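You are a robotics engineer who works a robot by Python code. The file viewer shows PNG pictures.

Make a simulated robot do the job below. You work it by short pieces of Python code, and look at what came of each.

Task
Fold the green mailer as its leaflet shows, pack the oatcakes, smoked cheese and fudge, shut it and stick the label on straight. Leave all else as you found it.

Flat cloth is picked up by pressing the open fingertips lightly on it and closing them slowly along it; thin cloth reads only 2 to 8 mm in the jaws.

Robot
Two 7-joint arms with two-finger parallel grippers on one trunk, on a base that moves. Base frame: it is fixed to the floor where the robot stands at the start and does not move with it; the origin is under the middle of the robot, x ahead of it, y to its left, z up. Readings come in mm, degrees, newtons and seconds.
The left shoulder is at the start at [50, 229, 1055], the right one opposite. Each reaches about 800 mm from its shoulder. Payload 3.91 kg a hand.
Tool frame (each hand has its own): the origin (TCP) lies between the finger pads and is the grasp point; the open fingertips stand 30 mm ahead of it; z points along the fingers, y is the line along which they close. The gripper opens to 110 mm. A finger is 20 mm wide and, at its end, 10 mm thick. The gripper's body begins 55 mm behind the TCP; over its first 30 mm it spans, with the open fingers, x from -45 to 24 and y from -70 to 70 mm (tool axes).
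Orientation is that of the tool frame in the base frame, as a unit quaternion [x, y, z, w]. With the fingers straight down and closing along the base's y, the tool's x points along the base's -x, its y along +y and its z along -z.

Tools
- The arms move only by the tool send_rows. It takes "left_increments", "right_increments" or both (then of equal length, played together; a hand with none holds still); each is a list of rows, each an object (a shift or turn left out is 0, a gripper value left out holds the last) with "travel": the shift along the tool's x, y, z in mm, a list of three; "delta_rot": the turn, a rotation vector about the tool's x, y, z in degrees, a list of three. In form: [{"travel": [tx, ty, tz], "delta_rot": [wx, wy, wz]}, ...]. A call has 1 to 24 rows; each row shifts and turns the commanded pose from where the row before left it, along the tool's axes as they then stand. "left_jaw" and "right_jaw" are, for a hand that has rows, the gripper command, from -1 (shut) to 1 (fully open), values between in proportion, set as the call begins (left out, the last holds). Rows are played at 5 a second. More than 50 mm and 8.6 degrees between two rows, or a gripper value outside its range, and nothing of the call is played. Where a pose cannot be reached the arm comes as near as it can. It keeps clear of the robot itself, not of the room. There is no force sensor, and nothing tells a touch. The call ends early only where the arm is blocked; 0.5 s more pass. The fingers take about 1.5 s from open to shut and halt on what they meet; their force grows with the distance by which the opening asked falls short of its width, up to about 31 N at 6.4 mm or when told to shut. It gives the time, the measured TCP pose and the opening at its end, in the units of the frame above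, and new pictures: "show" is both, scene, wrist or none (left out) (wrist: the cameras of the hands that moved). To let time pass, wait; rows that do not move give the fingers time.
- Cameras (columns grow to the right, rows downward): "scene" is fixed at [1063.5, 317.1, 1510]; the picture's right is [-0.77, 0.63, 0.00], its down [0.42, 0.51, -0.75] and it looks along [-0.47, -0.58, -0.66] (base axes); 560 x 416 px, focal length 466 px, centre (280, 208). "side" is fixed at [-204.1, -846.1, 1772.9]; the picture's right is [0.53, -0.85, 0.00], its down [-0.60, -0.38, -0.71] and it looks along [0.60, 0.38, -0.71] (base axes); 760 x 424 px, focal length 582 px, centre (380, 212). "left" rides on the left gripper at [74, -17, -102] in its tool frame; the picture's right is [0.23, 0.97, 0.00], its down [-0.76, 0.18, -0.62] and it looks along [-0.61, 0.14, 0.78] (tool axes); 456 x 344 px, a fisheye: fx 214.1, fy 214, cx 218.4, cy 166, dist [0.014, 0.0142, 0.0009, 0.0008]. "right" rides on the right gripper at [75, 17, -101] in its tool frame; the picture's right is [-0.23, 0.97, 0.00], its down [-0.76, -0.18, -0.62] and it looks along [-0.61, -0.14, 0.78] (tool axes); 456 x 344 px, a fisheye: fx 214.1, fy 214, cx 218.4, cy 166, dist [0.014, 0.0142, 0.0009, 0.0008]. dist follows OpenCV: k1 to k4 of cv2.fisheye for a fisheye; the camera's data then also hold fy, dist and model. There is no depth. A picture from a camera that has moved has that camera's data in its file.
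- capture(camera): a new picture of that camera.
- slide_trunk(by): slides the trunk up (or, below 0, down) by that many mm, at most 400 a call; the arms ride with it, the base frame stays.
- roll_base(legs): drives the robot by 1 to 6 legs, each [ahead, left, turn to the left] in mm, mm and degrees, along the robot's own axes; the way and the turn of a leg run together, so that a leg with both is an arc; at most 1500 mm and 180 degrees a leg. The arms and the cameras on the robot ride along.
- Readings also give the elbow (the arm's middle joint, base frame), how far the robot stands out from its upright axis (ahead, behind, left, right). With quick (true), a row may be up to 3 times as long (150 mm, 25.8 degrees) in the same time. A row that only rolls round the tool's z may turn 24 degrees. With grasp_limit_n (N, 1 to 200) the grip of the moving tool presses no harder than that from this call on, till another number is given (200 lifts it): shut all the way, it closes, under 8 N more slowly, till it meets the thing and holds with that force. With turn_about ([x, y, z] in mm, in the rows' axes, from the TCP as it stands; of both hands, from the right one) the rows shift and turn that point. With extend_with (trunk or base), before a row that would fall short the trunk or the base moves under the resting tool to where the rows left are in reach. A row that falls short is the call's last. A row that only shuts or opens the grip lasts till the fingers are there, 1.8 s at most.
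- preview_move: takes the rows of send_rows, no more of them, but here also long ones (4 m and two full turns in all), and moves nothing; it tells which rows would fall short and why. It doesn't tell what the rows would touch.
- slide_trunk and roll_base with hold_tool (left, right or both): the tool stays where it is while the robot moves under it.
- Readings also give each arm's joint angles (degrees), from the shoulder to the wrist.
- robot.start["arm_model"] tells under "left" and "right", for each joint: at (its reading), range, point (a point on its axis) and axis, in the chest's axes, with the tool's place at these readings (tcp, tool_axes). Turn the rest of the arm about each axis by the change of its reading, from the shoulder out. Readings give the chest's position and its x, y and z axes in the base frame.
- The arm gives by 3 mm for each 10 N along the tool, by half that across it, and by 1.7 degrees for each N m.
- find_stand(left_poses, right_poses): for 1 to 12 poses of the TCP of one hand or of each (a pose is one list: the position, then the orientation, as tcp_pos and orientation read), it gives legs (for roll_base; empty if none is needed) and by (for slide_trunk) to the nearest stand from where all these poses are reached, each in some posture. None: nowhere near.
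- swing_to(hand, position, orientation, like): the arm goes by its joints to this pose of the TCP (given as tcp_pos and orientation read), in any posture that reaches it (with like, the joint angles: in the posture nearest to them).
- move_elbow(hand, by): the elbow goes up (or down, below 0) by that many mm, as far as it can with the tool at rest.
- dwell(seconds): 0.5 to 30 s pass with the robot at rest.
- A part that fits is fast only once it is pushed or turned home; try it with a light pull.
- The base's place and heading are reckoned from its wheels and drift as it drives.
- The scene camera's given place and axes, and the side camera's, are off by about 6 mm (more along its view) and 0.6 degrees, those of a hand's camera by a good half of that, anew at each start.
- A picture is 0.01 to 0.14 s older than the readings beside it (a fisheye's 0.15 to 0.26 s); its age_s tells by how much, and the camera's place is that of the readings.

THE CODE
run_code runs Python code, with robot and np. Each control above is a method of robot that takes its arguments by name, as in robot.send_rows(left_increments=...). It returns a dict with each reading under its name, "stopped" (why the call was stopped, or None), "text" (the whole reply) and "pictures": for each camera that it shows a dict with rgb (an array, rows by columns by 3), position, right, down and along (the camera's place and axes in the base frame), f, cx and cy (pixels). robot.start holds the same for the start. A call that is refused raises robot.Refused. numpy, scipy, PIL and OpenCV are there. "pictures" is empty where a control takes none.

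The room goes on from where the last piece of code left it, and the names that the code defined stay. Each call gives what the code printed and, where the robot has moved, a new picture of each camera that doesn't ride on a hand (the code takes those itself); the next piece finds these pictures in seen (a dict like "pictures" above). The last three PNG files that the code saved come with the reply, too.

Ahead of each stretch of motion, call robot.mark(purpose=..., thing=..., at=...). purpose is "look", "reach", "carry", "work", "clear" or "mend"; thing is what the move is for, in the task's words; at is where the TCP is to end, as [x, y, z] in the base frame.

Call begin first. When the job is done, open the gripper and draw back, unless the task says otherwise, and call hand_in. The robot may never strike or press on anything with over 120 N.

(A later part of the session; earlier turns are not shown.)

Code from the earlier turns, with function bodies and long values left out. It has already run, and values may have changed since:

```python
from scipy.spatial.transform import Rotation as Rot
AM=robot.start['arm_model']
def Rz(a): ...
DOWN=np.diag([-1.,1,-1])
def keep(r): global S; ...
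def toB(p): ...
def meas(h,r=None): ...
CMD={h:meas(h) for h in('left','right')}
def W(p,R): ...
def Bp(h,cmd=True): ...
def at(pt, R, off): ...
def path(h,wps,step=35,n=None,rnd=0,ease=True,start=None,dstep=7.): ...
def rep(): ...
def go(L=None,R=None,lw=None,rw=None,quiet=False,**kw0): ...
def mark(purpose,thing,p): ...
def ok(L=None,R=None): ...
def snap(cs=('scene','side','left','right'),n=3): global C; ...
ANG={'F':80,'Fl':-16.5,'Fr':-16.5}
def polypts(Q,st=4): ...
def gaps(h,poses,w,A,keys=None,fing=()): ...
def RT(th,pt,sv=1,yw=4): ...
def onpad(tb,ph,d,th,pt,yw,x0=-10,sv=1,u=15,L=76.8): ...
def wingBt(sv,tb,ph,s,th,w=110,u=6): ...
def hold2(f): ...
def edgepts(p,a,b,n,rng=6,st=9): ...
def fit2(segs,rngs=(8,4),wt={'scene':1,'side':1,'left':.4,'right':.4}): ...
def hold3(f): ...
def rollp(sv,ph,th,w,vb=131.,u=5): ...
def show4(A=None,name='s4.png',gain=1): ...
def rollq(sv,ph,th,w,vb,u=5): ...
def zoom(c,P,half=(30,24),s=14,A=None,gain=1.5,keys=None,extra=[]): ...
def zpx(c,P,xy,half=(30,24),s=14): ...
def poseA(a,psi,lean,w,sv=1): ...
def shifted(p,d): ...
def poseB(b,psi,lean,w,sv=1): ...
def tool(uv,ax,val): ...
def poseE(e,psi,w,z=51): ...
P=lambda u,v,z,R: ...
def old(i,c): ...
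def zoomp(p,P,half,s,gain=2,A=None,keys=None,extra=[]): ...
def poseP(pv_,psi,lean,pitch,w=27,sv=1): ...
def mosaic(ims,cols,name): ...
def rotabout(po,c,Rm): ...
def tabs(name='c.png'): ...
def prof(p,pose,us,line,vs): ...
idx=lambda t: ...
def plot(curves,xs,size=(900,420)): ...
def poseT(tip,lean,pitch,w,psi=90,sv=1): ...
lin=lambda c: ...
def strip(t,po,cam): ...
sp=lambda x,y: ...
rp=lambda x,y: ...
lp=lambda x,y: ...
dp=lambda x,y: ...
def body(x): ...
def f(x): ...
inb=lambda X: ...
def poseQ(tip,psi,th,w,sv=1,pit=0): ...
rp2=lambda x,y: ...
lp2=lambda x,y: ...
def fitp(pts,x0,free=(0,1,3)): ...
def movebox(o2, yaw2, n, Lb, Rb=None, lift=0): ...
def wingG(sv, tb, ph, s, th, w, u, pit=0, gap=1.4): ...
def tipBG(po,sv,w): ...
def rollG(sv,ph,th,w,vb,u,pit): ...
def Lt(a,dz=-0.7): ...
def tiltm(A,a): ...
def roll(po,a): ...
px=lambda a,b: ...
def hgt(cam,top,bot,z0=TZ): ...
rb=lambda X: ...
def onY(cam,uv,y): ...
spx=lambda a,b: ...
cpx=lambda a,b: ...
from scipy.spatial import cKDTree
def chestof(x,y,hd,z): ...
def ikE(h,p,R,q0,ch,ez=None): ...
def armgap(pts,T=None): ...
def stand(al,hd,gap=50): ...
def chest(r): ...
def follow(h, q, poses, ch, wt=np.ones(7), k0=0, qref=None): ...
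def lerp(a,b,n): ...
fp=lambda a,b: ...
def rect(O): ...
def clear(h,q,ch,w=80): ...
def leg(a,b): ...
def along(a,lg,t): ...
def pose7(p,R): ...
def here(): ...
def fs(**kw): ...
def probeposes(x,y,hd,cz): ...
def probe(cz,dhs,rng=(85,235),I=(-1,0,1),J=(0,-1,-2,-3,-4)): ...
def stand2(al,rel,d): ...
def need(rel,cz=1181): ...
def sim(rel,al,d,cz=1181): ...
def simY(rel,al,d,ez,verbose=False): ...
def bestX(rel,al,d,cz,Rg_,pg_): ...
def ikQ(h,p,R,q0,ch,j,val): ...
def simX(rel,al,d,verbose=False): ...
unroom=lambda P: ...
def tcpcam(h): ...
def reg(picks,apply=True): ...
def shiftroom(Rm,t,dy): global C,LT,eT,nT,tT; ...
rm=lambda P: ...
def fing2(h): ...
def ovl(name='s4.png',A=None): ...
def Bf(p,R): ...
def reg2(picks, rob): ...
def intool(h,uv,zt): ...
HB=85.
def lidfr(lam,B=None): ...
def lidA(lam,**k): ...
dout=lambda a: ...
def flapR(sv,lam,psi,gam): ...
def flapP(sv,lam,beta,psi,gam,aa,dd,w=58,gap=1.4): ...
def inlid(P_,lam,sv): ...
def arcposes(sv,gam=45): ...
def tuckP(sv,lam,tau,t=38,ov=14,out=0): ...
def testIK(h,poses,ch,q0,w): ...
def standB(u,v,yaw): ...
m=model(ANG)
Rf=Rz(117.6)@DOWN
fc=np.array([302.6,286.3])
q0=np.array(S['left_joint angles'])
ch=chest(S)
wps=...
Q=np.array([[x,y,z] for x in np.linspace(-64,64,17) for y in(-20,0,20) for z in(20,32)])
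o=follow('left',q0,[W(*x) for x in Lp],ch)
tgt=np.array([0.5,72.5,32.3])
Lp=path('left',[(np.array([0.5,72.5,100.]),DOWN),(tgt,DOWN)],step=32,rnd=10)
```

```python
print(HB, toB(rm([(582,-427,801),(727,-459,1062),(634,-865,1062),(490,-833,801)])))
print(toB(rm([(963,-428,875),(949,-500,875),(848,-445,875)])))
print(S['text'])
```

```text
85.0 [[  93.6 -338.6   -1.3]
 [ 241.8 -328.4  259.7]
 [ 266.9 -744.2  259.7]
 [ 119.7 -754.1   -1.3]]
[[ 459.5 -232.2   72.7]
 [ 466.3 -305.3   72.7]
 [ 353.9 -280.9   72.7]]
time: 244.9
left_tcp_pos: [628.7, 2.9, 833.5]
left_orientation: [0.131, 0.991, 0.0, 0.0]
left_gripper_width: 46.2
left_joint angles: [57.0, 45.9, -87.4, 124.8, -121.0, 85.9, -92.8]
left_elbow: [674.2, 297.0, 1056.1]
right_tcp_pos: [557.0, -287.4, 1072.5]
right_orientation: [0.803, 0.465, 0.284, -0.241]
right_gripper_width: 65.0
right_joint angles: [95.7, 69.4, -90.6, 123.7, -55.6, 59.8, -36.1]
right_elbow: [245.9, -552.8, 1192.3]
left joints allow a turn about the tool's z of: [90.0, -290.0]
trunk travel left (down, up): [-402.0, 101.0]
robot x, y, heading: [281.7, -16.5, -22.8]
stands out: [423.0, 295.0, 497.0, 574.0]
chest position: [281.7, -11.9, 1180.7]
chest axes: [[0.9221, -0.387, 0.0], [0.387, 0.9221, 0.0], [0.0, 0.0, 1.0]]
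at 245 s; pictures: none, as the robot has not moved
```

```python
def pinchP(sv,lam,beta,d=54,atip=104,tilt=0):
    H_,a,n=lidfr(lam); vo=np.array([0,sv,0.]); b=np.radians(beta); e=np.cos(b)*vo+np.sin(b)*n; t=np.radians(tilt)
    z=-(np.cos(t)*a+np.sin(t)*e); x=np.cos(t)*e-np.sin(t)*a; R=np.array([x,np.cross(z,x),z]).T
    return at(H_+114*vo+d*e+atip*a,R,(0,0,30))
PS=[(97,0),(97,24),(97,48),(97,72),(97,96),(83,96),(69,96),(55,96),(40,96)]
def show(h,q,poses,ch,w=10,sub=4,every=1):
    P_=[poses[0]]
    for a_,b_ in zip(poses[:-1],poses[1:]): P_+=lerp(a_,b_,sub)
    fo=follow(h,q,[W(*x) for x in P_],ch)[::sub]
    for (q,pts,e) in fo[::every]: print('  ',h,np.round(q),round(e,1),'D',round(np.linalg.norm(pts[5]-pts[1])),'elbow',np.round(toB(pts[3])),clear(h,q,ch,w)[4:])
    return fo[-1][0]
for st,zc in[((-480,0,0),1181),((-480,-20,0),1250)]:
    x=standB(*st); ch_=chestof(*x,zc); print('stand',st,zc,x)
    for h,sv in(('left',1),('right',-1)):
        q=np.array(S[h+'_joint angles'])
        if h=='right': q=np.array([67,46,-79,100,-105,96,-100.])
        poses=[pinchP(sv,l,b) for l,b in PS]+[pinchP(sv,40,96,atip=150)]
        q,e,_=ikE(h,*W(*poses[0]),q,ch_)
        show(h,q,poses,ch_)
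print(AM['right']['rg'])
```

```text
stand (-480, 0, 0) 1181 [146.   55.8 -15.1]
   left [ -66.  -23. -147.    2. -164. -115.  172.] 1017.3 D 611 elbow [-694.   98.  280.] ('leaf', 991, 797)
   left [ -66.  -23. -147.    2. -164. -115.  172.] 994.9 D 611 elbow [-694.   98.  280.] ('leaf', 991, 797)
   left [ -66.  -23. -147.    2. -164. -115.  172.] 973.9 D 611 elbow [-694.   98.  280.] ('leaf', 991, 797)
   left [ -66.  -23. -147.    2. -164. -115.  172.] 958.2 D 611 elbow [-694.   98.  280.] ('leaf', 991, 797)
   left [ -66.  -23. -147.    2. -164. -115.  172.] 950.8 D 611 elbow [-694.   98.  280.] ('leaf', 991, 797)
   left [ -66.  -23. -147.    2. -164. -115.  172.] 920.6 D 611 elbow [-694.   98.  280.] ('leaf', 991, 797)
   left [ -66.  -23. -147.    2. -164. -115.  172.] 895.8 D 611 elbow [-694.   98.  280.] ('leaf', 991, 797)
   left [ -66.  -23. -147.    2. -164. -115.  172.] 878.3 D 611 elbow [-694.   98.  280.] ('leaf', 991, 797)
   left [ -66.  -23. -147.    2. -164. -115.  172.] 869.5 D 611 elbow [-694.   98.  280.] ('leaf', 991, 797)
   left [ -66.  -23. -147.    2. -164. -115.  172.] 830.0 D 611 elbow [-694.   98.  280.] ('leaf', 991, 797)
   right [ -66.  -23. -147.    2. -164. -115.  172.] 1017.6 D 611 elbow [-694.  -98.  280.] ('leaf', 1046, 593)
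   right [ -66.  -23. -147.    2. -164. -115.  172.] 995.2 D 611 elbow [-694.  -98.  280.] ('leaf', 1046, 593)
   right [ -66.  -23. -147.    2. -164. -115.  172.] 974.2 D 611 elbow [-694.  -98.  280.] ('leaf', 1046, 593)
   right [ -66.  -23. -147.    2. -164. -115.  172.] 958.5 D 611 elbow [-694.  -98.  280.] ('leaf', 1046, 593)
   right [ -66.  -23. -147.    2. -164. -115.  172.] 951.1 D 611 elbow [-694.  -98.  280.] ('leaf', 1046, 593)
   right [ -66.  -23. -147.    2. -164. -115.  172.] 920.9 D 611 elbow [-694.  -98.  280.] ('leaf', 1046, 593)
   right [ -66.  -23. -147.    2. -164. -115.  172.] 896.1 D 611 elbow [-694.  -98.  280.] ('leaf', 1046, 593)
   right [ -66.  -23. -147.    2. -164. -115.  172.] 878.6 D 611 elbow [-694.  -98.  280.] ('leaf', 1046, 593)
   right [ -66.  -23. -147.    2. -164. -115.  172.] 869.8 D 611 elbow [-694.  -98.  280.] ('leaf', 1046, 593)
   right [ -66.  -23. -147.    2. -164. -115.  172.] 830.3 D 611 elbow [-694.  -98.  280.] ('leaf', 1046, 593)
stand (-480, -20, 0) 1250 [140.8  36.5 -15.1]
   left [ -66.  -23. -147.    2. -164. -115.  172.] 1031.9 D 611 elbow [-694.   78.  349.] ('leaf', 1004, 809)
   left [ -66.  -23. -147.    2. -164. -115.  172.] 1009.5 D 611 elbow [-694.   78.  349.] ('leaf', 1004, 809)
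   left [ -66.  -23. -147.    2. -164. -115.  172.] 988.4 D 611 elbow [-694.   78.  349.] ('leaf', 1004, 809)
   left [ -66.  -23. -147.    2. -164. -115.  172.] 972.5 D 611 elbow [-694.   78.  349.] ('leaf', 1004, 809)
   left [ -66.  -23. -147.    2. -164. -115.  172.] 964.7 D 611 elbow [-694.   78.  349.] ('leaf', 1004, 809)
   left [ -66.  -23. -147.    2. -164. -115.  172.] 935.9 D 611 elbow [-694.   78.  349.] ('leaf', 1004, 809)
   left [ -66.  -23. -147.    2. -164. -115.  172.] 913.0 D 611 elbow [-694.   78.  349.] ('leaf', 1004, 809)
   left [ -66.  -23. -147.    2. -164. -115.  172.] 897.9 D 611 elbow [-694.   78.  349.] ('leaf', 1004, 809)
   left [ -66.  -23. -147.    2. -164. -115.  172.] 891.9 D 611 elbow [-694.   78.  349.] ('leaf', 1004, 809)
   left [ -66.  -23. -147.    2. -164. -115.  172.] 851.1 D 611 elbow [-694.   78.  349.] ('leaf', 1004, 809)
   right [ -66.  -23. -147.    2. -164. -115.  172.] 1021.8 D 611 elbow [-694. -118.  349.] ('leaf', 1054, 623)
   right [ -66.  -23. -147.    2. -164. -115.  172.] 999.3 D 611 elbow [-694. -118.  349.] ('leaf', 1054, 623)
   right [ -66.  -23. -147.    2. -164. -115.  172.] 978.6 D 611 elbow [-694. -118.  349.] ('leaf', 1054, 623)
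   right [ -66.  -23. -147.    2. -164. -115.  172.] 963.2 D 611 elbow [-694. -118.  349.] ('leaf', 1054, 623)
   right [ -66.  -23. -147.    2. -164. -115.  172.] 956.3 D 611 elbow [-694. -118.  349.] ('leaf', 1054, 623)
   right [ -66.  -23. -147.    2. -164. -115.  172.] 927.2 D 611 elbow [-694. -118.  349.] ('leaf', 1054, 623)
   right [ -66.  -23. -147.    2. -164. -115.  172.] 904.2 D 611 elbow [-694. -118.  349.] ('leaf', 1054, 623)
   right [ -66.  -23. -147.    2. -164. -115.  172.] 888.9 D 611 elbow [-694. -118.  349.] ('leaf', 1054, 623)
   right [ -66.  -23. -147.    2. -164. -115.  172.] 882.9 D 611 elbow [-694. -118.  349.] ('leaf', 1054, 623)
   right [ -66.  -23. -147.    2. -164. -115.  172.] 841.6 D 611 elbow [-694. -118.  349.] ('leaf', 1054, 623)
[[ -66.  170.]
 [ -23.  147.]
 [-147.  147.]
 [   2.  144.]
 [-164.  164.]
 [-115.  115.]
 [-172.  172.]]
at 245 s; pictures: none, as the robot has not moved
```

```python
print(pinchP(1,97,0)); print(ch_); print(chest(S))
q=np.array(S['left_joint angles'])
r=ikE('left',*W(*pinchP(1,97,0)),q,ch_); print(r[0],r[1])
```

```text
(array([104.7, 168. , 211.4]), array([[ 0. ,  1. , -0.1],
       [ 1. ,  0. , -0. ],
       [ 0. , -0.1, -1. ]]))
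(array([[ 1. ,  0.3,  0. ],
       [-0.3,  1. , -0. ],
       [-0. ,  0. ,  1. ]]), array([ 140.8,   36.5, 1250. ]))
(array([[ 0.9,  0.4,  0. ],
       [-0.4,  0.9,  0. ],
       [ 0. ,  0. ,  1. ]]), array([ 281.7,  -11.9, 1180.7]))
[ 117.2   21.  -146.    98.6 -102.7   37.9 -171. ] 119.42407000998284
at 245 s; pictures: none, as the robot has not moved
```

```python
def pinchP(sv,lam,beta,d=42,atip=106,tilt=18):
    H_,a,n=lidfr(lam); vo=np.array([0,sv,0.]); b=np.radians(beta); e=np.cos(b)*vo+np.sin(b)*n; t=np.radians(tilt)
    z=-(np.cos(t)*a+np.sin(t)*e); x=-np.cos(t)*e+np.sin(t)*a; R=np.array([x,np.cross(z,x),z]).T
    return at(H_+114*vo+d*e+atip*a,R,(0,0,30))
PS=[(97,0),(97,24),(97,48),(97,72),(97,96),(83,96),(69,96),(55,96),(39,96)]
def back(po,s): return po[0]-s*po[1][:,2],po[1]
for st,zc in[((-480,0,0),1181),((-450,-20,-4),1181),((-470,-20,0),1250)]:
    x=standB(*st); ch_=chestof(*x,zc); print('stand',st,zc,x)
    for h,sv in(('left',1),('right',-1)):
        q=np.array([80,40,-80,70,-90,80,-60.])
        poses=[pinchP(sv,l,b) for l,b in PS]; poses+=[back(poses[-1],50)]
        q,e,_=ikE(h,*W(*poses[0]),q,ch_)
        show(h,q,poses,ch_)
for h,sv in(('left',1),('right',-1)):
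    for l,b in PS:
        print(h,l,b,gaps(h,[pinchP(sv,l,b)],4,lidA(l,Dl=b,Dr=b),keys=['F','B','lid','tuck','Sl','Sr','Il','Ir'],fing=(-1,1)))
```

```text
stand (-480, 0, 0) 1181 [146.   55.8 -15.1]
   left [ 85.  26. -77.  56. -80.  94. -59.] 0.0 D 557 elbow [-144.  350.  360.] ('leaf', 439, 517)
   left [ 85.  34. -78.  73. -84.  87. -26.] 0.0 D 513 elbow [-162.  385.  360.] ('leaf', 447, 520)
   left [ 87.  36. -81.  85. -90.  84.   7.] 0.0 D 478 elbow [-168.  396.  366.] ('leaf', 447, 508)
   left [ 89.  34. -83.  90. -97.  86.  38.] 0.0 D 461 elbow [-161.  384.  374.] ('leaf', 437, 482)
   left [  90.   27.  -86.   88. -100.   91.   66.] 0.0 D 466 elbow [-145.  354.  381.] ('leaf', 408, 444)
   left [  89.   34.  -89.  108. -115.   86.   81.] 0.0 D 392 elbow [-161.  385.  374.] ('leaf', 424, 475)
   left [  86.   37.  -95.  122. -136.   86.   95.] 0.0 D 332 elbow [-171.  399.  358.] ('leaf', 438, 500)
   left [  80.   37. -103.  129. -161.   90.  106.] 0.0 D 297 elbow [-174.  398.  330.] ('leaf', 448, 514)
   left [  98.   13. -142.  128. -164.   98.  148.] 25.0 D 303 elbow [-127.  289.  406.] ('leaf', 456, 515)
   left [ 102.    5. -145.  136. -163.  106.  158.] 0.0 D 264 elbow [-124.  246.  427.] ('leaf', 473, 546)
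   right [ 85.  27. -77.  56. -80.  94. -58.] 0.0 D 557 elbow [-144. -350.  360.] ('leaf', 126, 141)
   right [ 85.  34. -78.  73. -84.  87. -26.] 0.0 D 513 elbow [-162. -386.  360.] ('leaf', 142, 177)
   right [ 87.  36. -81.  85. -90.  84.   7.] 0.0 D 478 elbow [-168. -396.  366.] ('leaf', 175, 217)
   right [ 89.  34. -83.  90. -97.  86.  38.] 0.0 D 461 elbow [-161. -384.  374.] ('leaf', 201, 256)
   right [  90.   27.  -86.   88. -100.   91.   66.] 0.0 D 466 elbow [-145. -354.  381.] ('leaf', 216, 287)
   right [  89.   34.  -89.  108. -115.   86.   81.] 0.0 D 392 elbow [-161. -385.  374.] ('leaf', 248, 327)
   right [  86.   37.  -95.  122. -136.   86.   95.] 0.0 D 332 elbow [-171. -399.  358.] ('leaf', 257, 342)
   right [  80.   37. -103.  129. -161.   90.  106.] 0.0 D 297 elbow [-174. -398.  330.] ('leaf', 262, 330)
   right [  98.   14. -142.  128. -164.   98.  148.] 25.0 D 303 elbow [-126. -290.  406.] ('leaf', 249, 326)
   right [ 102.    5. -145.  136. -163.  106.  158.] 0.0 D 264 elbow [-124. -246.  427.] ('leaf', 296, 341)
stand (-450, -20, -4) 1181 [169.8  28.7 -19.1]
   left [ 84.  42. -77.  74. -78.  92. -52.] 0.0 D 511 elbow [-128.  379.  356.] ('leaf', 439, 517)
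   left [ 84.  48. -78.  88. -83.  86. -21.] 0.0 D 467 elbow [-147.  405.  360.] ('leaf', 447, 520)
   left [ 86.  49. -80.  98. -90.  83.  11.] 0.0 D 431 elbow [-152.  411.  366.] ('leaf', 447, 508)
   left [ 88.  46. -83. 103. -96.  86.  43.] 0.0 D 412 elbow [-141.  398.  372.] ('leaf', 437, 482)
   left [  89.   39.  -85.  102. -100.   92.   72.] 0.0 D 416 elbow [-120.  368.  378.] ('leaf', 408, 444)
   left [  88.   45.  -88.  120. -116.   88.   85.] 0.0 D 341 elbow [-137.  393.  370.] ('leaf', 424, 475)
   left [  84.   47.  -94.  133. -138.   90.   98.] 0.0 D 281 elbow [-145.  402.  353.] ('leaf', 438, 500)
   left [  77.   46. -104.  139. -164.   95.  109.] 3.2 D 250 elbow [-146.  397.  324.] ('leaf', 449, 514)
   left [  99.   14. -147.  136. -164.  106.  157.] 7.8 D 265 elbow [-78. 246. 412.] ('leaf', 444, 508)
   left [  98.    8. -147.  144. -164.  115.  163.] 12.3 D 228 elbow [-75. 214. 407.] ('leaf', 464, 542)
   right [ 85.  23. -78.  62. -80.  92. -53.] 0.0 D 544 elbow [-131. -375.  358.] ('leaf', 126, 141)
   right [ 85.  29. -79.  78. -84.  86. -21.] 0.0 D 500 elbow [-147. -406.  360.] ('leaf', 142, 177)
   right [ 87.  31. -82.  88. -91.  83.  11.] 0.0 D 467 elbow [-151. -413.  367.] ('leaf', 175, 217)
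   right [ 89.  28. -84.  92. -97.  85.  43.] 0.0 D 452 elbow [-142. -398.  377.] ('leaf', 201, 256)
   right [  91.   21.  -87.   90. -100.   91.   70.] 0.0 D 460 elbow [-127. -365.  385.] ('leaf', 216, 287)
   right [  90.   27.  -90.  109. -115.   87.   85.] 0.0 D 387 elbow [-139. -392.  380.] ('leaf', 248, 318)
   right [  88.   28.  -97.  122. -135.   88.  100.] 0.0 D 329 elbow [-144. -401.  366.] ('leaf', 257, 322)
   right [  83.   27. -107.  129. -159.   94.  112.] 0.0 D 297 elbow [-143. -394.  338.] ('leaf', 262, 307)
   right [  96.    6. -139.  128. -164.  102.  147.] 15.1 D 305 elbow [-108. -291.  395.] ('leaf', 254, 305)
   right [  97.    1. -139.  135. -163.  111.  153.] 0.0 D 268 elbow [-106. -264.  401.] ('leaf', 296, 310)
stand (-470, -20, 0) 1250 [150.5  33.9 -15.1]
   left [ 79.  30. -79.  59. -82.  87. -61.] 0.0 D 550 elbow [-147.  348.  397.] ('leaf', 439, 517)
   left [ 78.  38. -80.  76. -87.  80. -28.] 0.0 D 505 elbow [-167.  382.  398.] ('leaf', 447, 520)
   left [ 79.  40. -82.  87. -95.  77.   5.] 0.0 D 468 elbow [-174.  393.  403.] ('leaf', 447, 508)
   left [  80.   38.  -85.   93. -103.   80.   38.] 0.0 D 449 elbow [-165.  382.  407.] ('leaf', 437, 482)
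   left [  81.   31.  -86.   92. -108.   86.   67.] 0.0 D 453 elbow [-148.  353.  408.] ('leaf', 408, 444)
   left [  79.   38.  -90.  110. -125.   82.   81.] 0.0 D 383 elbow [-167.  382.  399.] ('leaf', 424, 475)
   left [  74.   40.  -96.  122. -148.   82.   95.] 0.0 D 332 elbow [-181.  395.  377.] ('leaf', 438, 500)
   left [  74.   38. -112.  126. -164.   85.  112.] 28.7 D 311 elbow [-177.  387.  372.] ('leaf', 454, 515)
   left [  92.    5. -147.  121. -164.   98.  162.] 23.7 D 336 elbow [-110.  224.  444.] ('leaf', 426, 494)
   left [  92.    2. -147.  129. -164.  108.  165.] 30.6 D 298 elbow [-109.  207.  442.] ('leaf', 454, 530)
   right [ 79.  26. -79.  59. -83.  86. -57.] 0.0 D 550 elbow [-138. -367.  396.] ('leaf', 126, 141)
   right [ 79.  33. -81.  76. -88.  79. -24.] 0.0 D 506 elbow [-154. -401.  397.] ('leaf', 142, 177)
   right [ 80.  35. -83.  86. -96.  77.  10.] 0.0 D 472 elbow [-158. -409.  402.] ('leaf', 175, 217)
   right [  81.   32.  -85.   91. -103.   80.   42.] 0.0 D 456 elbow [-149. -395.  407.] ('leaf', 201, 256)
   right [  82.   25.  -87.   89. -108.   86.   70.] 0.0 D 464 elbow [-133. -362.  409.] ('leaf', 216, 287)
   right [  80.   31.  -91.  107. -125.   83.   85.] 0.0 D 396 elbow [-147. -389.  400.] ('leaf', 248, 326)
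   right [  76.   32.  -98.  118. -147.   85.   99.] 0.0 D 347 elbow [-156. -398.  380.] ('leaf', 257, 340)
   right [  76.   30. -113.  123. -164.   89.  115.] 17.4 D 328 elbow [-152. -386.  371.] ('leaf', 260, 331)
   right [  91.    0. -147.  117. -164.   99.  159.] 7.0 D 353 elbow [-110. -239.  434.] ('leaf', 270, 334)
   right [  90.   -2. -147.  125. -164.  108.  161.] 7.9 D 317 elbow [-111. -227.  430.] ('leaf', 302, 335)
left 97 0 {'tuck': (22, 0)}
left 97 24 {'tuck': (21, 0)}
left 97 48 {'tuck': (21, 0)}
left 97 72 {'tuck': (20, 0)}
left 97 96 {'tuck': (19, 0)}
left 83 96 {'tuck': (19, 0)}
left 69 96 {'tuck': (19, 0)}
left 55 96 {'tuck': (19, 0)}
left 39 96 {'tuck': (19, 0), 'Sl': (24, 0), 'Il': (24, 0)}
right 97 0 {'tuck': (21, 0)}
right 97 24 {'tuck': (21, 0)}
right 97 48 {'tuck': (22, 0)}
right 97 72 {'tuck': (22, 0)}
right 97 96 {'tuck': (20, 0)}
right 83 96 {'tuck': (20, 0)}
right 69 96 {'tuck': (20, 0)}
right 55 96 {'tuck': (20, 0)}
right 39 96 {'tuck': (20, 0), 'Sr': (24, 0), 'Ir': (24, 0)}
at 245 s; pictures: none, as the robot has not moved
```

```python
def track(h,q,poses,ch,sub=4):
    P_=[poses[0]]
    for a_,b_ in zip(poses[:-1],poses[1:]): P_+=lerp(a_,b_,sub)
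    return follow(h,q,[W(*x) for x in P_],ch)
def margin(h,fo):
    rg=AM[h]['rg']; Qs=np.array([f_[0] for f_ in fo]); mg=np.minimum(Qs-rg[:,0],rg[:,1]-Qs).min(0); return np.round(mg),round(max(f_[2] for f_ in fo),1)
for u0 in(-470,-500,-520):
  for zc in(1181,1110,1040):
    for tilt in(12,18):
      for de in(-20,-90):
        x=standB(u0,0,0); ch_=chestof(*x,zc); h,sv='left',1
        poses=[pinchP(sv,l,b,tilt=tilt,atip=108) for l,b in PS]; poses+=[back(poses[-1],45)]
        q,e,pts=ikE(h,*W(*poses[0]),np.array([80,40,-80,70,-90,80,-60.]),ch_,ez=zc+de+(1181-zc)*0.4)
        fo=track(h,q,poses,ch_,3)
        print(u0,zc,tilt,de,'e',round(e,1),np.round(q),margin(h,fo),np.round(fo[-1][0]))
```

```text
-470 1181 12 -20 e 0.0 [ 85.  26. -75.  60. -86.  97. -55.] (array([71., 39., 10.,  5.,  0., 13., 27.]), np.float64(39.2)) [  99.   16. -137.  139. -164.  102.  145.]
-470 1181 12 -90 e 0.0 [  70.   17.  -40.   60. -116.  114.  -58.] (array([72., 40., 11.,  5.,  0.,  0., 29.]), np.float64(56.5)) [  98.   18. -136.  139. -164.  103.  143.]
-470 1181 18 -20 e 0.0 [ 85.  28. -77.  60. -80.  93. -56.] (array([69., 28.,  2.,  7.,  0.,  7., 15.]), np.float64(33.0)) [ 101.    5. -145.  137. -164.  108.  157.]
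-470 1181 18 -90 e 0.0 [  69.   20.  -40.   60. -110.  111.  -58.] (array([69., 29.,  2.,  7.,  0.,  0., 15.]), np.float64(54.0)) [ 100.    6. -144.  137. -164.  108.  157.]
-470 1110 12 -20 e 0.0 [ 90.  24. -70.  57. -87. 106. -54.] (array([78., 47., 36.,  0.,  0.,  7., 53.]), np.float64(20.5)) [  90.   32. -111.  144. -164.  108.  119.]
-470 1110 12 -90 e 0.2 [  83.   20.  -52.   57. -102.  114.  -54.] (array([82., 43., 38.,  0.,  0.,  0., 55.]), np.float64(33.8)) [  88.   32. -109.  144. -164.  109.  117.]
-470 1110 18 -20 e 0.0 [ 90.  27. -72.  58. -80. 102. -55.] (array([69., 44., 19.,  0.,  0.,  4., 35.]), np.float64(28.1)) [ 101.   21. -127.  144. -164.  111.  137.]
-470 1110 18 -90 e 0.1 [  79.   20.  -45.   58. -103.  114.  -55.] (array([70., 43., 20.,  0.,  0.,  0., 36.]), np.float64(43.7)) [ 100.   21. -127.  144. -164.  111.  136.]
-470 1040 12 -20 e 0.0 [ 96.  19. -65.  49. -89. 114. -55.] (array([73., 42., 57.,  0.,  5.,  1., 68.]), np.float64(22.3)) [  85.   34.  -87.  144. -154.  114.  104.]
-470 1040 12 -90 e 0.4 [ 96.  19. -65.  49. -89. 114. -55.] (array([73., 42., 57.,  0.,  5.,  0., 68.]), np.float64(22.3)) [  85.   34.  -87.  144. -154.  115.  104.]
-470 1040 18 -20 e 0.0 [ 95.  22. -64.  51. -84. 111. -54.] (array([71., 45., 47.,  0.,  0.,  0., 61.]), np.float64(27.0)) [  90.   32.  -99.  144. -161.  115.  111.]
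-470 1040 18 -90 e 0.3 [ 93.  21. -57.  51. -90. 114. -54.] (array([77., 44., 50.,  0.,  0.,  0., 63.]), np.float64(26.8)) [  88.   32.  -97.  144. -163.  115.  109.]
-500 1181 12 -20 e 0.0 [ 85.  18. -71.  45. -92. 100. -62.] (array([71., 41., 13.,  9.,  0., 15., 33.]), np.float64(45.7)) [  99.   21. -134.  135. -164.   97.  139.]
-500 1181 12 -90 e 0.1 [  73.    9.  -31.   45. -131.  114.  -68.] (array([73., 32., 15.,  9.,  0.,  0., 35.]), np.float64(60.5)) [  97.   23. -132.  135. -164.   97.  137.]
-500 1181 18 -20 e 0.0 [ 85.  21. -73.  46. -85.  96. -63.] (array([67., 30.,  2., 11.,  0., 14., 17.]), np.float64(39.2)) [ 103.    7. -145.  133. -164.  101.  155.]
-500 1181 18 -90 e 0.0 [  71.    9.  -24.   46. -131.  114.  -69.] (array([67., 31.,  2., 11.,  0.,  0., 18.]), np.float64(57.6)) [ 103.    8. -145.  133. -164.  101.  154.]
-500 1110 12 -20 e 0.0 [ 90.  15. -62.  41. -97. 109. -63.] (array([80., 38., 41.,  3.,  0.,  4., 60.]), np.float64(30.4)) [  86.   35. -106.  141. -164.  103.  112.]
-500 1110 12 -90 e 0.3 [  85.   12.  -47.   41. -112.  114.  -64.] (array([85., 35., 42.,  3.,  0.,  0., 61.]), np.float64(36.0)) [  85.   35. -105.  141. -164.  103.  111.]
-500 1110 18 -20 e 0.0 [ 90.  19. -66.  42. -88. 105. -62.] (array([68., 42., 21.,  3.,  0., 10., 39.]), np.float64(38.2)) [ 102.   24. -126.  141. -164.  104.  133.]
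-500 1110 18 -90 e 0.2 [  83.   13.  -40.   42. -113.  114.  -64.] (array([69., 36., 22.,  3.,  0.,  0., 41.]), np.float64(49.9)) [ 101.   25. -125.  141. -164.  104.  131.]
-500 1040 12 -20 e 0.1 [ 99.  10. -63.  29. -97. 114. -66.] (array([71., 33., 65.,  1.,  2.,  0., 77.]), np.float64(1.3)) [  78.   35.  -80.  143. -158.  111.   95.]
-500 1040 12 -90 e 0.5 [ 99.  10. -62.  30. -97. 114. -66.] (array([71., 33., 65.,  1.,  2.,  0., 78.]), np.float64(1.7)) [  78.   35.  -80.  143. -158.  111.   94.]
-500 1040 18 -20 e 0.0 [ 96.  12. -55.  32. -98. 114. -65.] (array([74., 35., 52.,  0.,  0.,  0., 67.]), np.float64(23.0)) [  86.   35.  -94.  144. -164.  110.  105.]
-500 1040 18 -90 e 0.5 [ 96.  13. -55.  32. -98. 114. -65.] (array([74., 35., 52.,  0.,  0.,  0., 67.]), np.float64(23.1)) [  86.   35.  -94.  144. -164.  110.  105.]
-520 1181 12 -20 e 0.0 [  84.   11.  -60.   31. -104.  102.  -70.] (array([74., 34., 16., 12.,  0.,  8., 39.]), np.float64(54.6)) [  96.   25. -131.  132. -164.   93.  133.]
-520 1181 12 -90 e 0.3 [  77.   -2.   -4.   31. -163.  113.  -81.] (array([75., 21., 18., 12.,  0.,  0., 40.]), np.float64(61.6)) [  95.   26. -129.  132. -164.   94.  132.]
-520 1181 18 -20 e 0.0 [ 85.  14. -64.  32. -94.  99. -70.] (array([66., 32.,  2., 14.,  0., 16., 19.]), np.float64(50.4)) [ 104.    9. -145.  130. -164.   97.  153.]
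-520 1181 18 -90 e 0.3 [  75.   -0.   -0.   32. -160.  113.  -81.] (array([66., 21.,  3., 14.,  0.,  0., 20.]), np.float64(61.0)) [ 104.   10. -144.  130. -164.   97.  152.]
-520 1110 12 -20 e 0.0 [  88.    2.  -25.   23. -139.  114.  -76.] (array([82., 25., 46.,  6.,  0.,  0., 65.]), np.float64(37.6)) [  83.   37. -101.  138. -164.   99.  107.]
-520 1110 12 -90 e 0.6 [  88.    3.  -27.   25. -137.  114.  -75.] (array([82., 26., 46.,  6.,  0.,  0., 65.]), np.float64(37.6)) [  83.   37. -101.  138. -164.   99.  107.]
-520 1110 18 -20 e 0.0 [  89.    8.  -44.   26. -113.  110.  -72.] (array([70., 31., 24.,  6.,  0.,  0., 44.]), np.float64(52.6)) [ 100.   28. -123.  138. -164.  100.  128.]
-520 1110 18 -90 e 0.5 [  86.    5.  -23.   27. -134.  114.  -75.] (array([70., 28., 24.,  6.,  0.,  0., 44.]), np.float64(52.7)) [ 100.   28. -123.  138. -164.  100.  128.]
-520 1040 12 -20 e 6.0 [ 101.   -2.   -5.    9. -160.  114.  -81.] (array([0., 0., 0., 0., 0., 0., 0.]), np.float64(1044.1)) [ -66.  -23. -147.    2. -164. -115.  172.]
-520 1040 12 -90 e 6.1 [ 101.   -1.  -21.   10. -144.  114.  -79.] (array([0., 0., 0., 0., 0., 0., 0.]), np.float64(1044.1)) [ -66.  -23. -147.    2. -164. -115.  172.]
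-520 1040 18 -20 e 4.0 [ 100.   -0.   -2.    9. -158.  114.  -81.] (array([0., 0., 0., 0., 0., 0., 0.]), np.float64(1115.3)) [ -66.  -23. -147.    2. -164. -115.  172.]
-520 1040 18 -90 e 4.2 [  99.    1.  -18.   12. -141.  114.  -79.] (array([0., 0., 0., 0., 0., 0., 0.]), np.float64(1044.3)) [ -66.  -23. -147.    2. -164. -115.  172.]
at 245 s; pictures: none, as the robot has not moved
```

```python
for le in(42,46):
 PS=[(97,0),(97,24),(96,48),(94,72),(90,96),(78,96),(66,96),(54,96),(le,96)]
 for u0 in(-460,-480,-500):
  for zc in(1150,1110,1070):
    for tilt in(12,):
        x=standB(u0,0,0); ch_=chestof(*x,zc); h,sv='left',1
        poses=[pinchP(sv,l,b,tilt=tilt,atip=106,d=46) for l,b in PS]; poses+=[back(poses[-1],38)]
        q,e,pts=ikE(h,*W(*poses[0]),np.array([80,40,-80,70,-90,80,-60.]),ch_,ez=zc+10+(1181-zc)*0.4)
        fo=track(h,q,poses,ch_,3)
        print(le,u0,zc,tilt,'e',round(e,1),np.round(q),margin(h,fo),np.round(fo[-4][0]),np.round(fo[-1][0]))
for l,b in PS:
    print(l,b,gaps('left',[pinchP(1,l,b,tilt=12,atip=106,d=46)],4,lidA(l,Dl=b,Dr=b),keys=['F','B','lid','tuck','Sl','Sr','Il','Ir'],fing=(-1,1)))
```

```text
42 -460 1150 12 e 0.0 [ 94.  29. -88.  63. -74.  94. -53.] (array([66., 50., 23.,  1.,  0., 12., 43.]), np.float64(6.0)) [  93.   29. -123.  136. -164.   96.  127.] [  94.   27. -122.  143. -163.  103.  129.]
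42 -460 1110 12 e 0.0 [ 97.  28. -86.  61. -74.  98. -53.] (array([62., 51., 29.,  0.,  5., 11., 46.]), np.float64(10.8)) [  98.   31. -118.  140. -159.   96.  124.] [  99.   29. -115.  144. -155.  104.  126.]
42 -460 1070 12 e 0.0 [100.  26. -83.  58. -74. 103. -53.] (array([59., 49., 34.,  0., 13., 12., 48.]), np.float64(19.8)) [ 104.   33. -113.  142. -151.   96.  121.] [ 105.   31. -109.  144. -145.  103.  124.]
42 -480 1150 12 e 0.0 [ 94.  24. -88.  55. -75.  95. -58.] (array([66., 47., 25.,  4.,  0., 16., 46.]), np.float64(5.6)) [  93.   30. -122.  133. -164.   92.  124.] [  94.   29. -121.  140. -163.   99.  126.]
42 -480 1110 12 e 0.0 [ 97.  23. -86.  52. -75. 100. -58.] (array([63., 46., 31.,  1.,  5., 15., 50.]), np.float64(0.0)) [  97.   33. -116.  136. -159.   93.  120.] [  98.   32. -114.  143. -156.  100.  122.]
42 -480 1070 12 e 0.0 [100.  21. -83.  48. -76. 105. -58.] (array([61., 44., 36.,  0., 12., 10., 53.]), np.float64(1.7)) [ 101.   35. -111.  138. -152.   94.  116.] [ 103.   33. -107.  144. -147.  100.  119.]
42 -500 1150 12 e 0.0 [ 94.  19. -88.  44. -76.  96. -63.] (array([67., 42., 27.,  7.,  0., 19., 49.]), np.float64(5.0)) [  92.   32. -120.  130. -164.   89.  121.] [  94.   31. -119.  137. -163.   95.  123.]
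42 -500 1110 12 e 0.0 [ 97.  18. -85.  41. -77. 101. -63.] (array([66., 41., 34.,  5.,  4., 14., 54.]), np.float64(0.0)) [  95.   34. -113.  133. -160.   90.  116.] [  96.   34. -111.  139. -157.   97.  118.]
42 -500 1070 12 e 0.0 [100.  15. -80.  36. -80. 106. -64.] (array([66., 38., 42.,  3., 10.,  9., 60.]), np.float64(0.0)) [  96.   36. -105.  135. -154.   92.  110.] [  97.   36. -103.  141. -150.   99.  112.]
46 -460 1150 12 e 0.0 [ 94.  29. -88.  63. -74.  94. -53.] (array([66., 52., 28.,  1.,  5., 15., 48.]), np.float64(0.0)) [  94.   32. -119.  136. -159.   93.  123.] [  95.   30. -116.  143. -156.  100.  124.]
46 -460 1110 12 e 0.0 [ 97.  28. -86.  61. -74.  98. -53.] (array([62., 51., 32.,  0., 13., 16., 49.]), np.float64(6.0)) [ 100.   33. -115.  139. -151.   93.  120.] [ 102.   32. -112.  144. -147.   99.  123.]
46 -460 1070 12 e 0.0 [100.  26. -83.  58. -74. 103. -53.] (array([59., 49., 37.,  0., 21., 12., 52.]), np.float64(10.0)) [ 105.   34. -110.  140. -143.   93.  117.] [ 108.   33. -106.  144. -137.   98.  120.]
46 -480 1150 12 e 0.0 [ 94.  24. -88.  55. -75.  95. -58.] (array([66., 47., 29.,  4.,  5., 19., 51.]), np.float64(0.0)) [  94.   33. -118.  133. -159.   89.  120.] [  95.   32. -116.  140. -156.   96.  121.]
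46 -480 1110 12 e 0.0 [ 97.  23. -86.  52. -75. 100. -58.] (array([63., 46., 34.,  2., 12., 15., 53.]), np.float64(0.0)) [  99.   34. -113.  135. -152.   90.  117.] [ 101.   33. -110.  142. -148.   96.  119.]
46 -480 1070 12 e 0.0 [100.  21. -83.  48. -76. 105. -58.] (array([61., 44., 40.,  2., 20., 10., 57.]), np.float64(0.0)) [ 103.   36. -107.  137. -144.   91.  113.] [ 105.   35. -104.  142. -139.   96.  115.]
46 -500 1150 12 e 0.0 [ 94.  19. -88.  44. -76.  96. -63.] (array([67., 42., 31.,  8.,  5., 19., 53.]), np.float64(0.0)) [  93.   33. -116.  129. -159.   86.  117.] [  95.   33. -114.  136. -156.   92.  119.]
46 -500 1110 12 e 0.0 [ 97.  18. -85.  41. -77. 101. -63.] (array([66., 41., 36.,  6., 12., 14., 57.]), np.float64(0.0)) [  97.   35. -111.  132. -152.   88.  113.] [  99.   35. -108.  138. -149.   94.  115.]
46 -500 1070 12 e 0.0 [100.  15. -80.  36. -80. 106. -64.] (array([66., 38., 45.,  5., 18.,  9., 63.]), np.float64(0.0)) [  97.   37. -102.  133. -146.   90.  107.] [ 100.   37.  -99.  139. -142.   96.  109.]
97 0 {'tuck': (13, 0)}
97 24 {'tuck': (12, 0)}
96 48 {'tuck': (13, 0)}
94 72 {'tuck': (13, 0)}
90 96 {'tuck': (14, 0)}
78 96 {'tuck': (14, 0)}
66 96 {'tuck': (14, 0)}
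54 96 {'tuck': (14, 0)}
46 96 {'tuck': (14, 0)}
at 245 s; pictures: none, as the robot has not moved
```

```python
Lp=path('left',[(np.array([0.5,72.5,125.]),DOWN),(np.array([0,140,262.]),Rz(40)@DOWN)],step=42,rnd=30,dstep=8)
print(gaps('left',Lp,46,ANG,fing=(-1,1)))
assert ok(Lp)
mark('clear','fudge',(0,140,262))
go(Lp)
snap(); show4(ANG)
xs=standB(-490,-4,0); print(here(),xs,leg(here(),xs))
```

```text
{'Fl': (17, 0), 'Bl': (10, 0), 'Sl': (15, 0), 'Il': (8, 0)}
9 rows: every row is in reach
left at [ -1.1 140.5 261.1] err [-1.1  0.5 -0.9] rot [0.  0.  0.1] w 46.2 q [ 85.  61. -67. 136. -78. 105. -56.]
right at [   6.  -224.9  270.2] err [1.  0.1 0.2] rot [-0.2  0.3  0.1] w 65.0 q [ 96.  69. -90. 124. -55.  60. -36.]
t 247.2 stopped None chest [281.6, -12.3, 1179.0]
[281.7 -16.5 -22.8] [135.3  54.5 -15.1] [-161.62008096467022, 19.764948654948775, 7.711737516153178]
at 247 s; pictures: scene, side, s4.png
```

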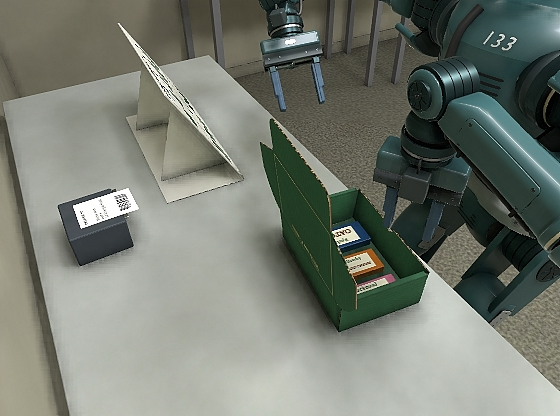

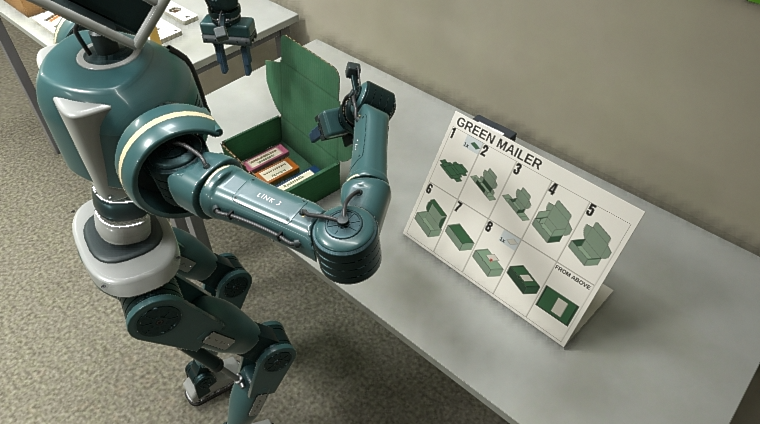

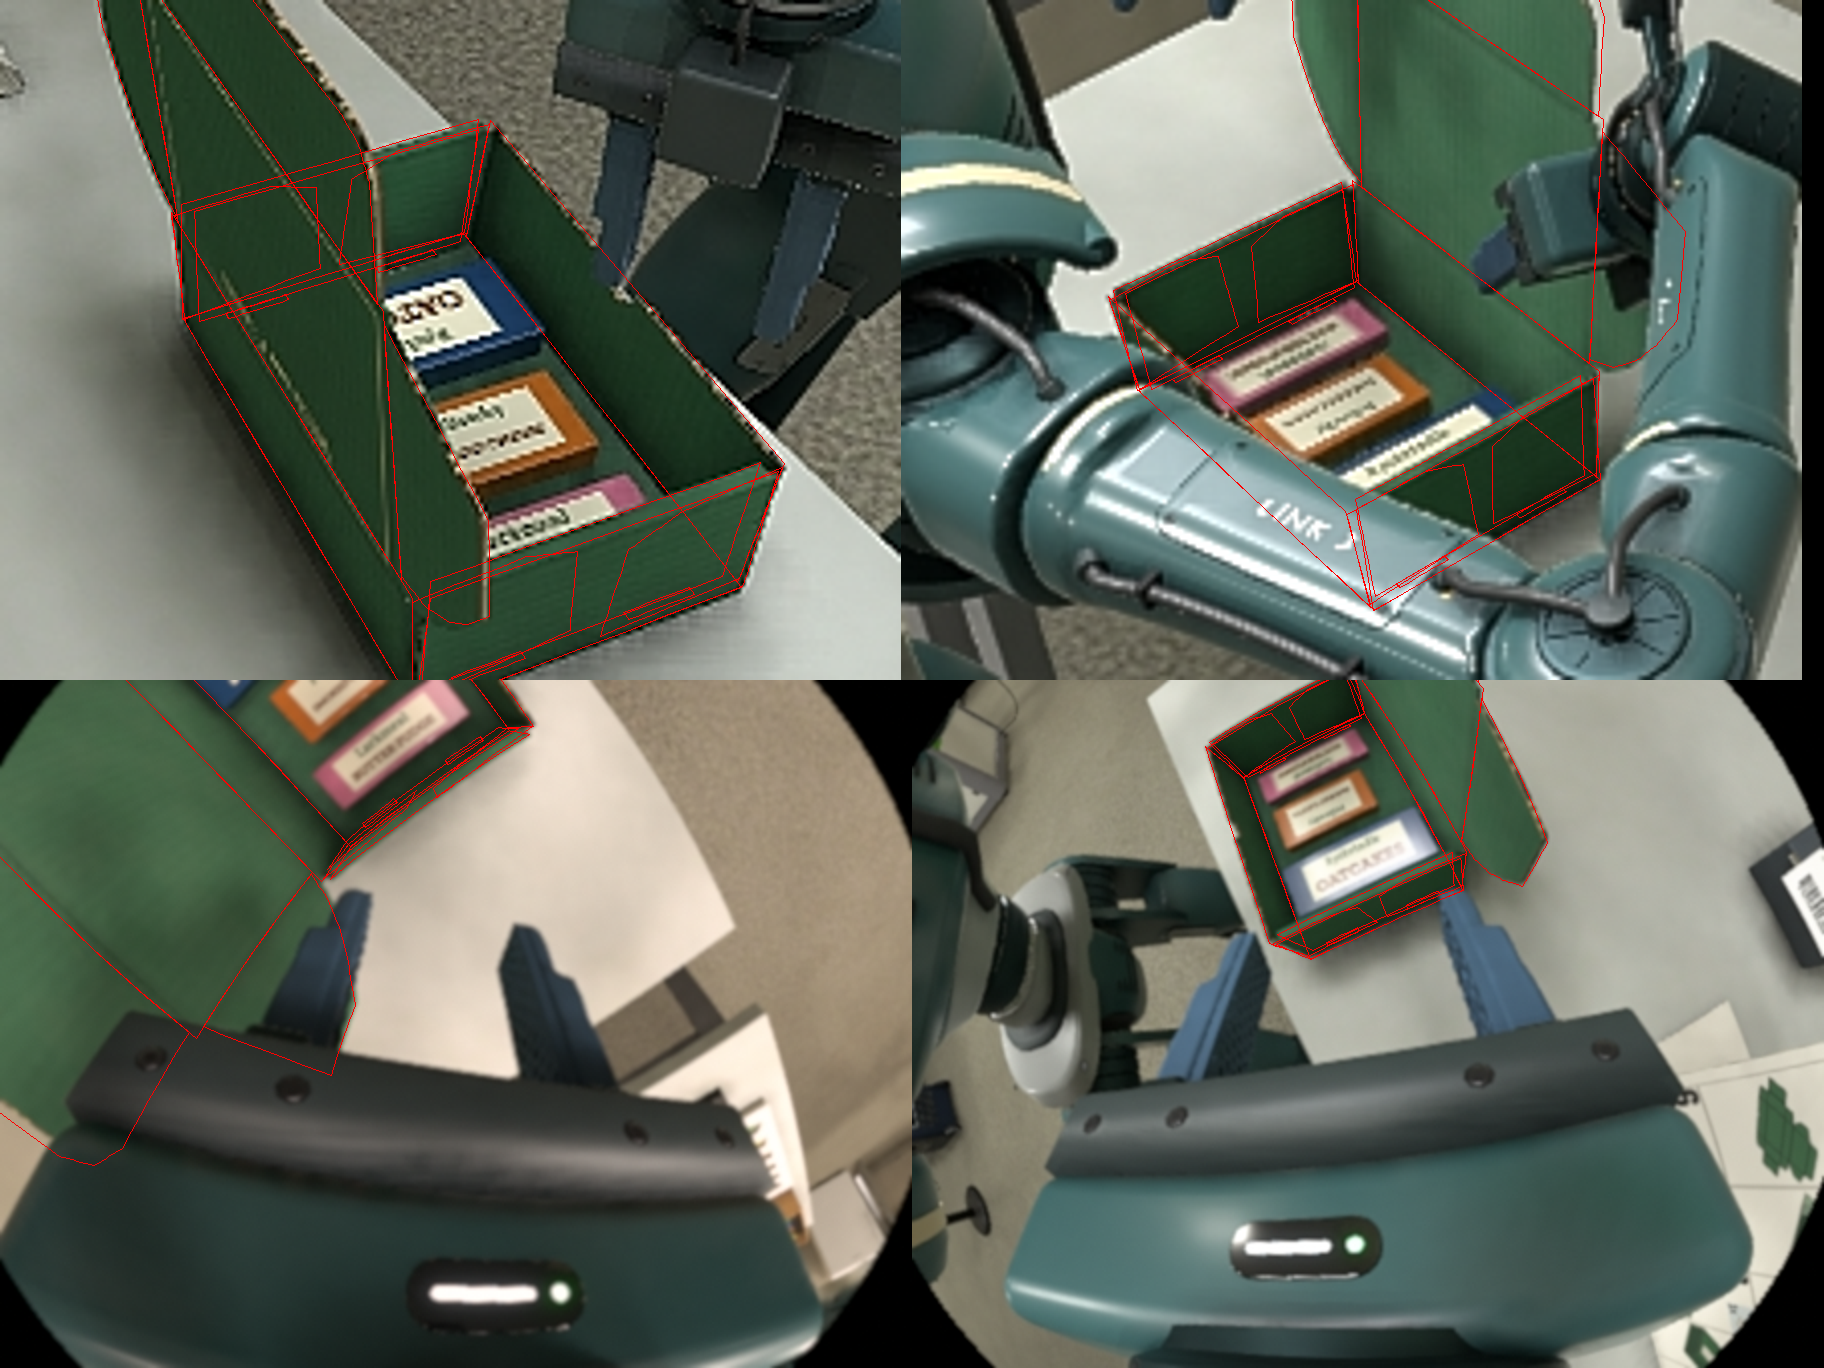

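```python
LE_=42
PS=[(97,0),(97,24),(96,48),(94,72),(90,96),(78,96),(66,96),(54,96),(LE_,96)]
PP=lambda sv,l,b:pinchP(sv,l,b,tilt=12,atip=106,d=46)
ch_=chestof(*xs,1095)
h,sv='right',-1
poses=[PP(sv,l,b) for l,b in PS]; poses+=[back(poses[-1],38)]
q,e,pts=ikE(h,*W(*poses[0]),np.array([80,40,-80,70,-90,80,-60.]),ch_,ez=1140)
qe=show(h,q,poses,ch_,every=3)
t0=tuckP(-1,LE_,0,out=45); print(t0,poses[-1])
mid=(poses[-1][0]+[0,-60,0],Rz(25)@poses[-1][1])
seq=[poses[-1],mid]+lerp(mid,t0,3)+[tuckP(-1,LE_,0)]+[tuckP(-1,LE_,t) for t in(24,48,72,97)]+[tuckP(-1,l,t) for l,t in((32,97),(21.5,95))]
print([round(np.degrees(Rot.from_matrix(a[1].T@b[1]).magnitude())) for a,b in zip(seq[:-1],seq[1:])])
qe2=show(h,qe,seq,ch_,sub=6)
```

```text
right [ 98.  20. -84.  46. -76. 102. -60.] 0.0 D 578 elbow [-145. -319.  338.] ('leaf', 135, 154)
   right [104.  30. -90.  82. -83.  91.  35.] 0.0 D 486 elbow [-169. -369.  359.] ('leaf', 205, 259)
   right [ 106.   36.  -99.  119. -115.   82.   93.] 0.0 D 342 elbow [-186. -398.  362.] ('leaf', 259, 351)
   right [  99.   32. -111.  141. -153.   99.  119.] 0.0 D 239 elbow [-170. -383.  329.] ('leaf', 288, 326)
(array([ -58.8, -171. ,  210.9]), array([[ 0.7, -0.7,  0. ],
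       [-0. ,  0. ,  1. ],
       [-0.7, -0.7,  0. ]])) (array([ -79.9, -107.7,  149.4]), array([[ 0.5, -0.1,  0.9],
       [-0.1, -1. , -0. ],
       [ 0.9, -0.1, -0.5]]))
[25, 41, 41, 41, 0, 24, 24, 24, 25, 10, 9]
   right [  99.   32. -111.  141. -153.   99.  119.] 0.0 D 239 elbow [-170. -383.  329.] ('leaf', 288, 326)
   right [ 109.   67. -124.  144. -163.   52.   91.] 19.0 D 227 elbow [-309. -513.  325.] ('leaf', 233, 341)
   right [ 124.   72. -129.  132.  -91.   27.   58.] 0.0 D 285 elbow [-342. -523.  344.] ('leaf', 229, 303)
   right [ 108.   72. -115.  115.  -25.   40.   24.] 0.0 D 363 elbow [-329. -522.  319.] ('leaf', 167, 234)
   right [  94.   68. -110.  103.    9.   56.   22.] 0.0 D 410 elbow [-305. -513.  295.] ('leaf', 140, 175)
   right [  93.   63. -108.  106.   11.   48.   21.] 0.0 D 399 elbow [-282. -500.  294.] ('leaf', 157, 175)
   right [  87.   64. -103.  107.    8.   48.   -3.] 0.0 D 394 elbow [-287. -503.  279.] ('leaf', 150, 175)
   right [ 80.  64. -98. 107.   5.  48. -27.] 0.0 D 397 elbow [-289. -503.  264.] ('leaf', 146, 169)
   right [ 74.  63. -93. 104.   2.  49. -50.] 0.0 D 406 elbow [-287. -500.  248.] ('leaf', 153, 157)
   right [ 69.  61. -88. 101.  -1.  50. -74.] 0.0 D 420 elbow [-282. -494.  232.] ('leaf', 151, 142)
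   right [ 64.  61. -86. 101.  -2.  50. -87.] 0.0 D 419 elbow [-289. -494.  219.] ('leaf', 148, 139)
   right [ 58.  60. -85. 100.  -3.  50. -98.] 0.0 D 424 elbow [-292. -492.  204.] ('leaf', 142, 132)
at 247 s; pictures: none, as the robot has not moved
```

```python
mark('reach','green mailer: dust flaps of the lid',PP(1,97,0)[0])
keep(robot.roll_base(legs=[leg(here(),xs)])); print(S['stopped'],here(),S['chest position'])
keep(robot.slide_trunk(by=round(1097-S['chest position'][2]))); print(S['stopped'],S['chest position'],S['stands out'])
for h in('left','right'): CMD[h]=meas(h)
rep(); snap(); ovl('s4.png',ANG)
```

```text
None [140.8  63.3 -15.1] [136.6, 58.1, 1180.2]
None [136.3, 58.0, 1099.5] [423.0, 295.0, 554.0, 574.0]
left at [-184.4  213.6  177.4] err [0. 0. 0.] rot [0. 0. 0.] w 46.2 q [ 84.  60. -66. 136. -79. 105. -56.]
right at [-129.2 -148.5  187.7] err [0. 0. 0.] rot [0. 0. 0.] w 65.0 q [ 95.  69. -90. 124. -56.  60. -36.]
t 250.4 stopped None chest [136.3, 58.0, 1099.5]
at 250 s; pictures: scene, side, s4.png
```

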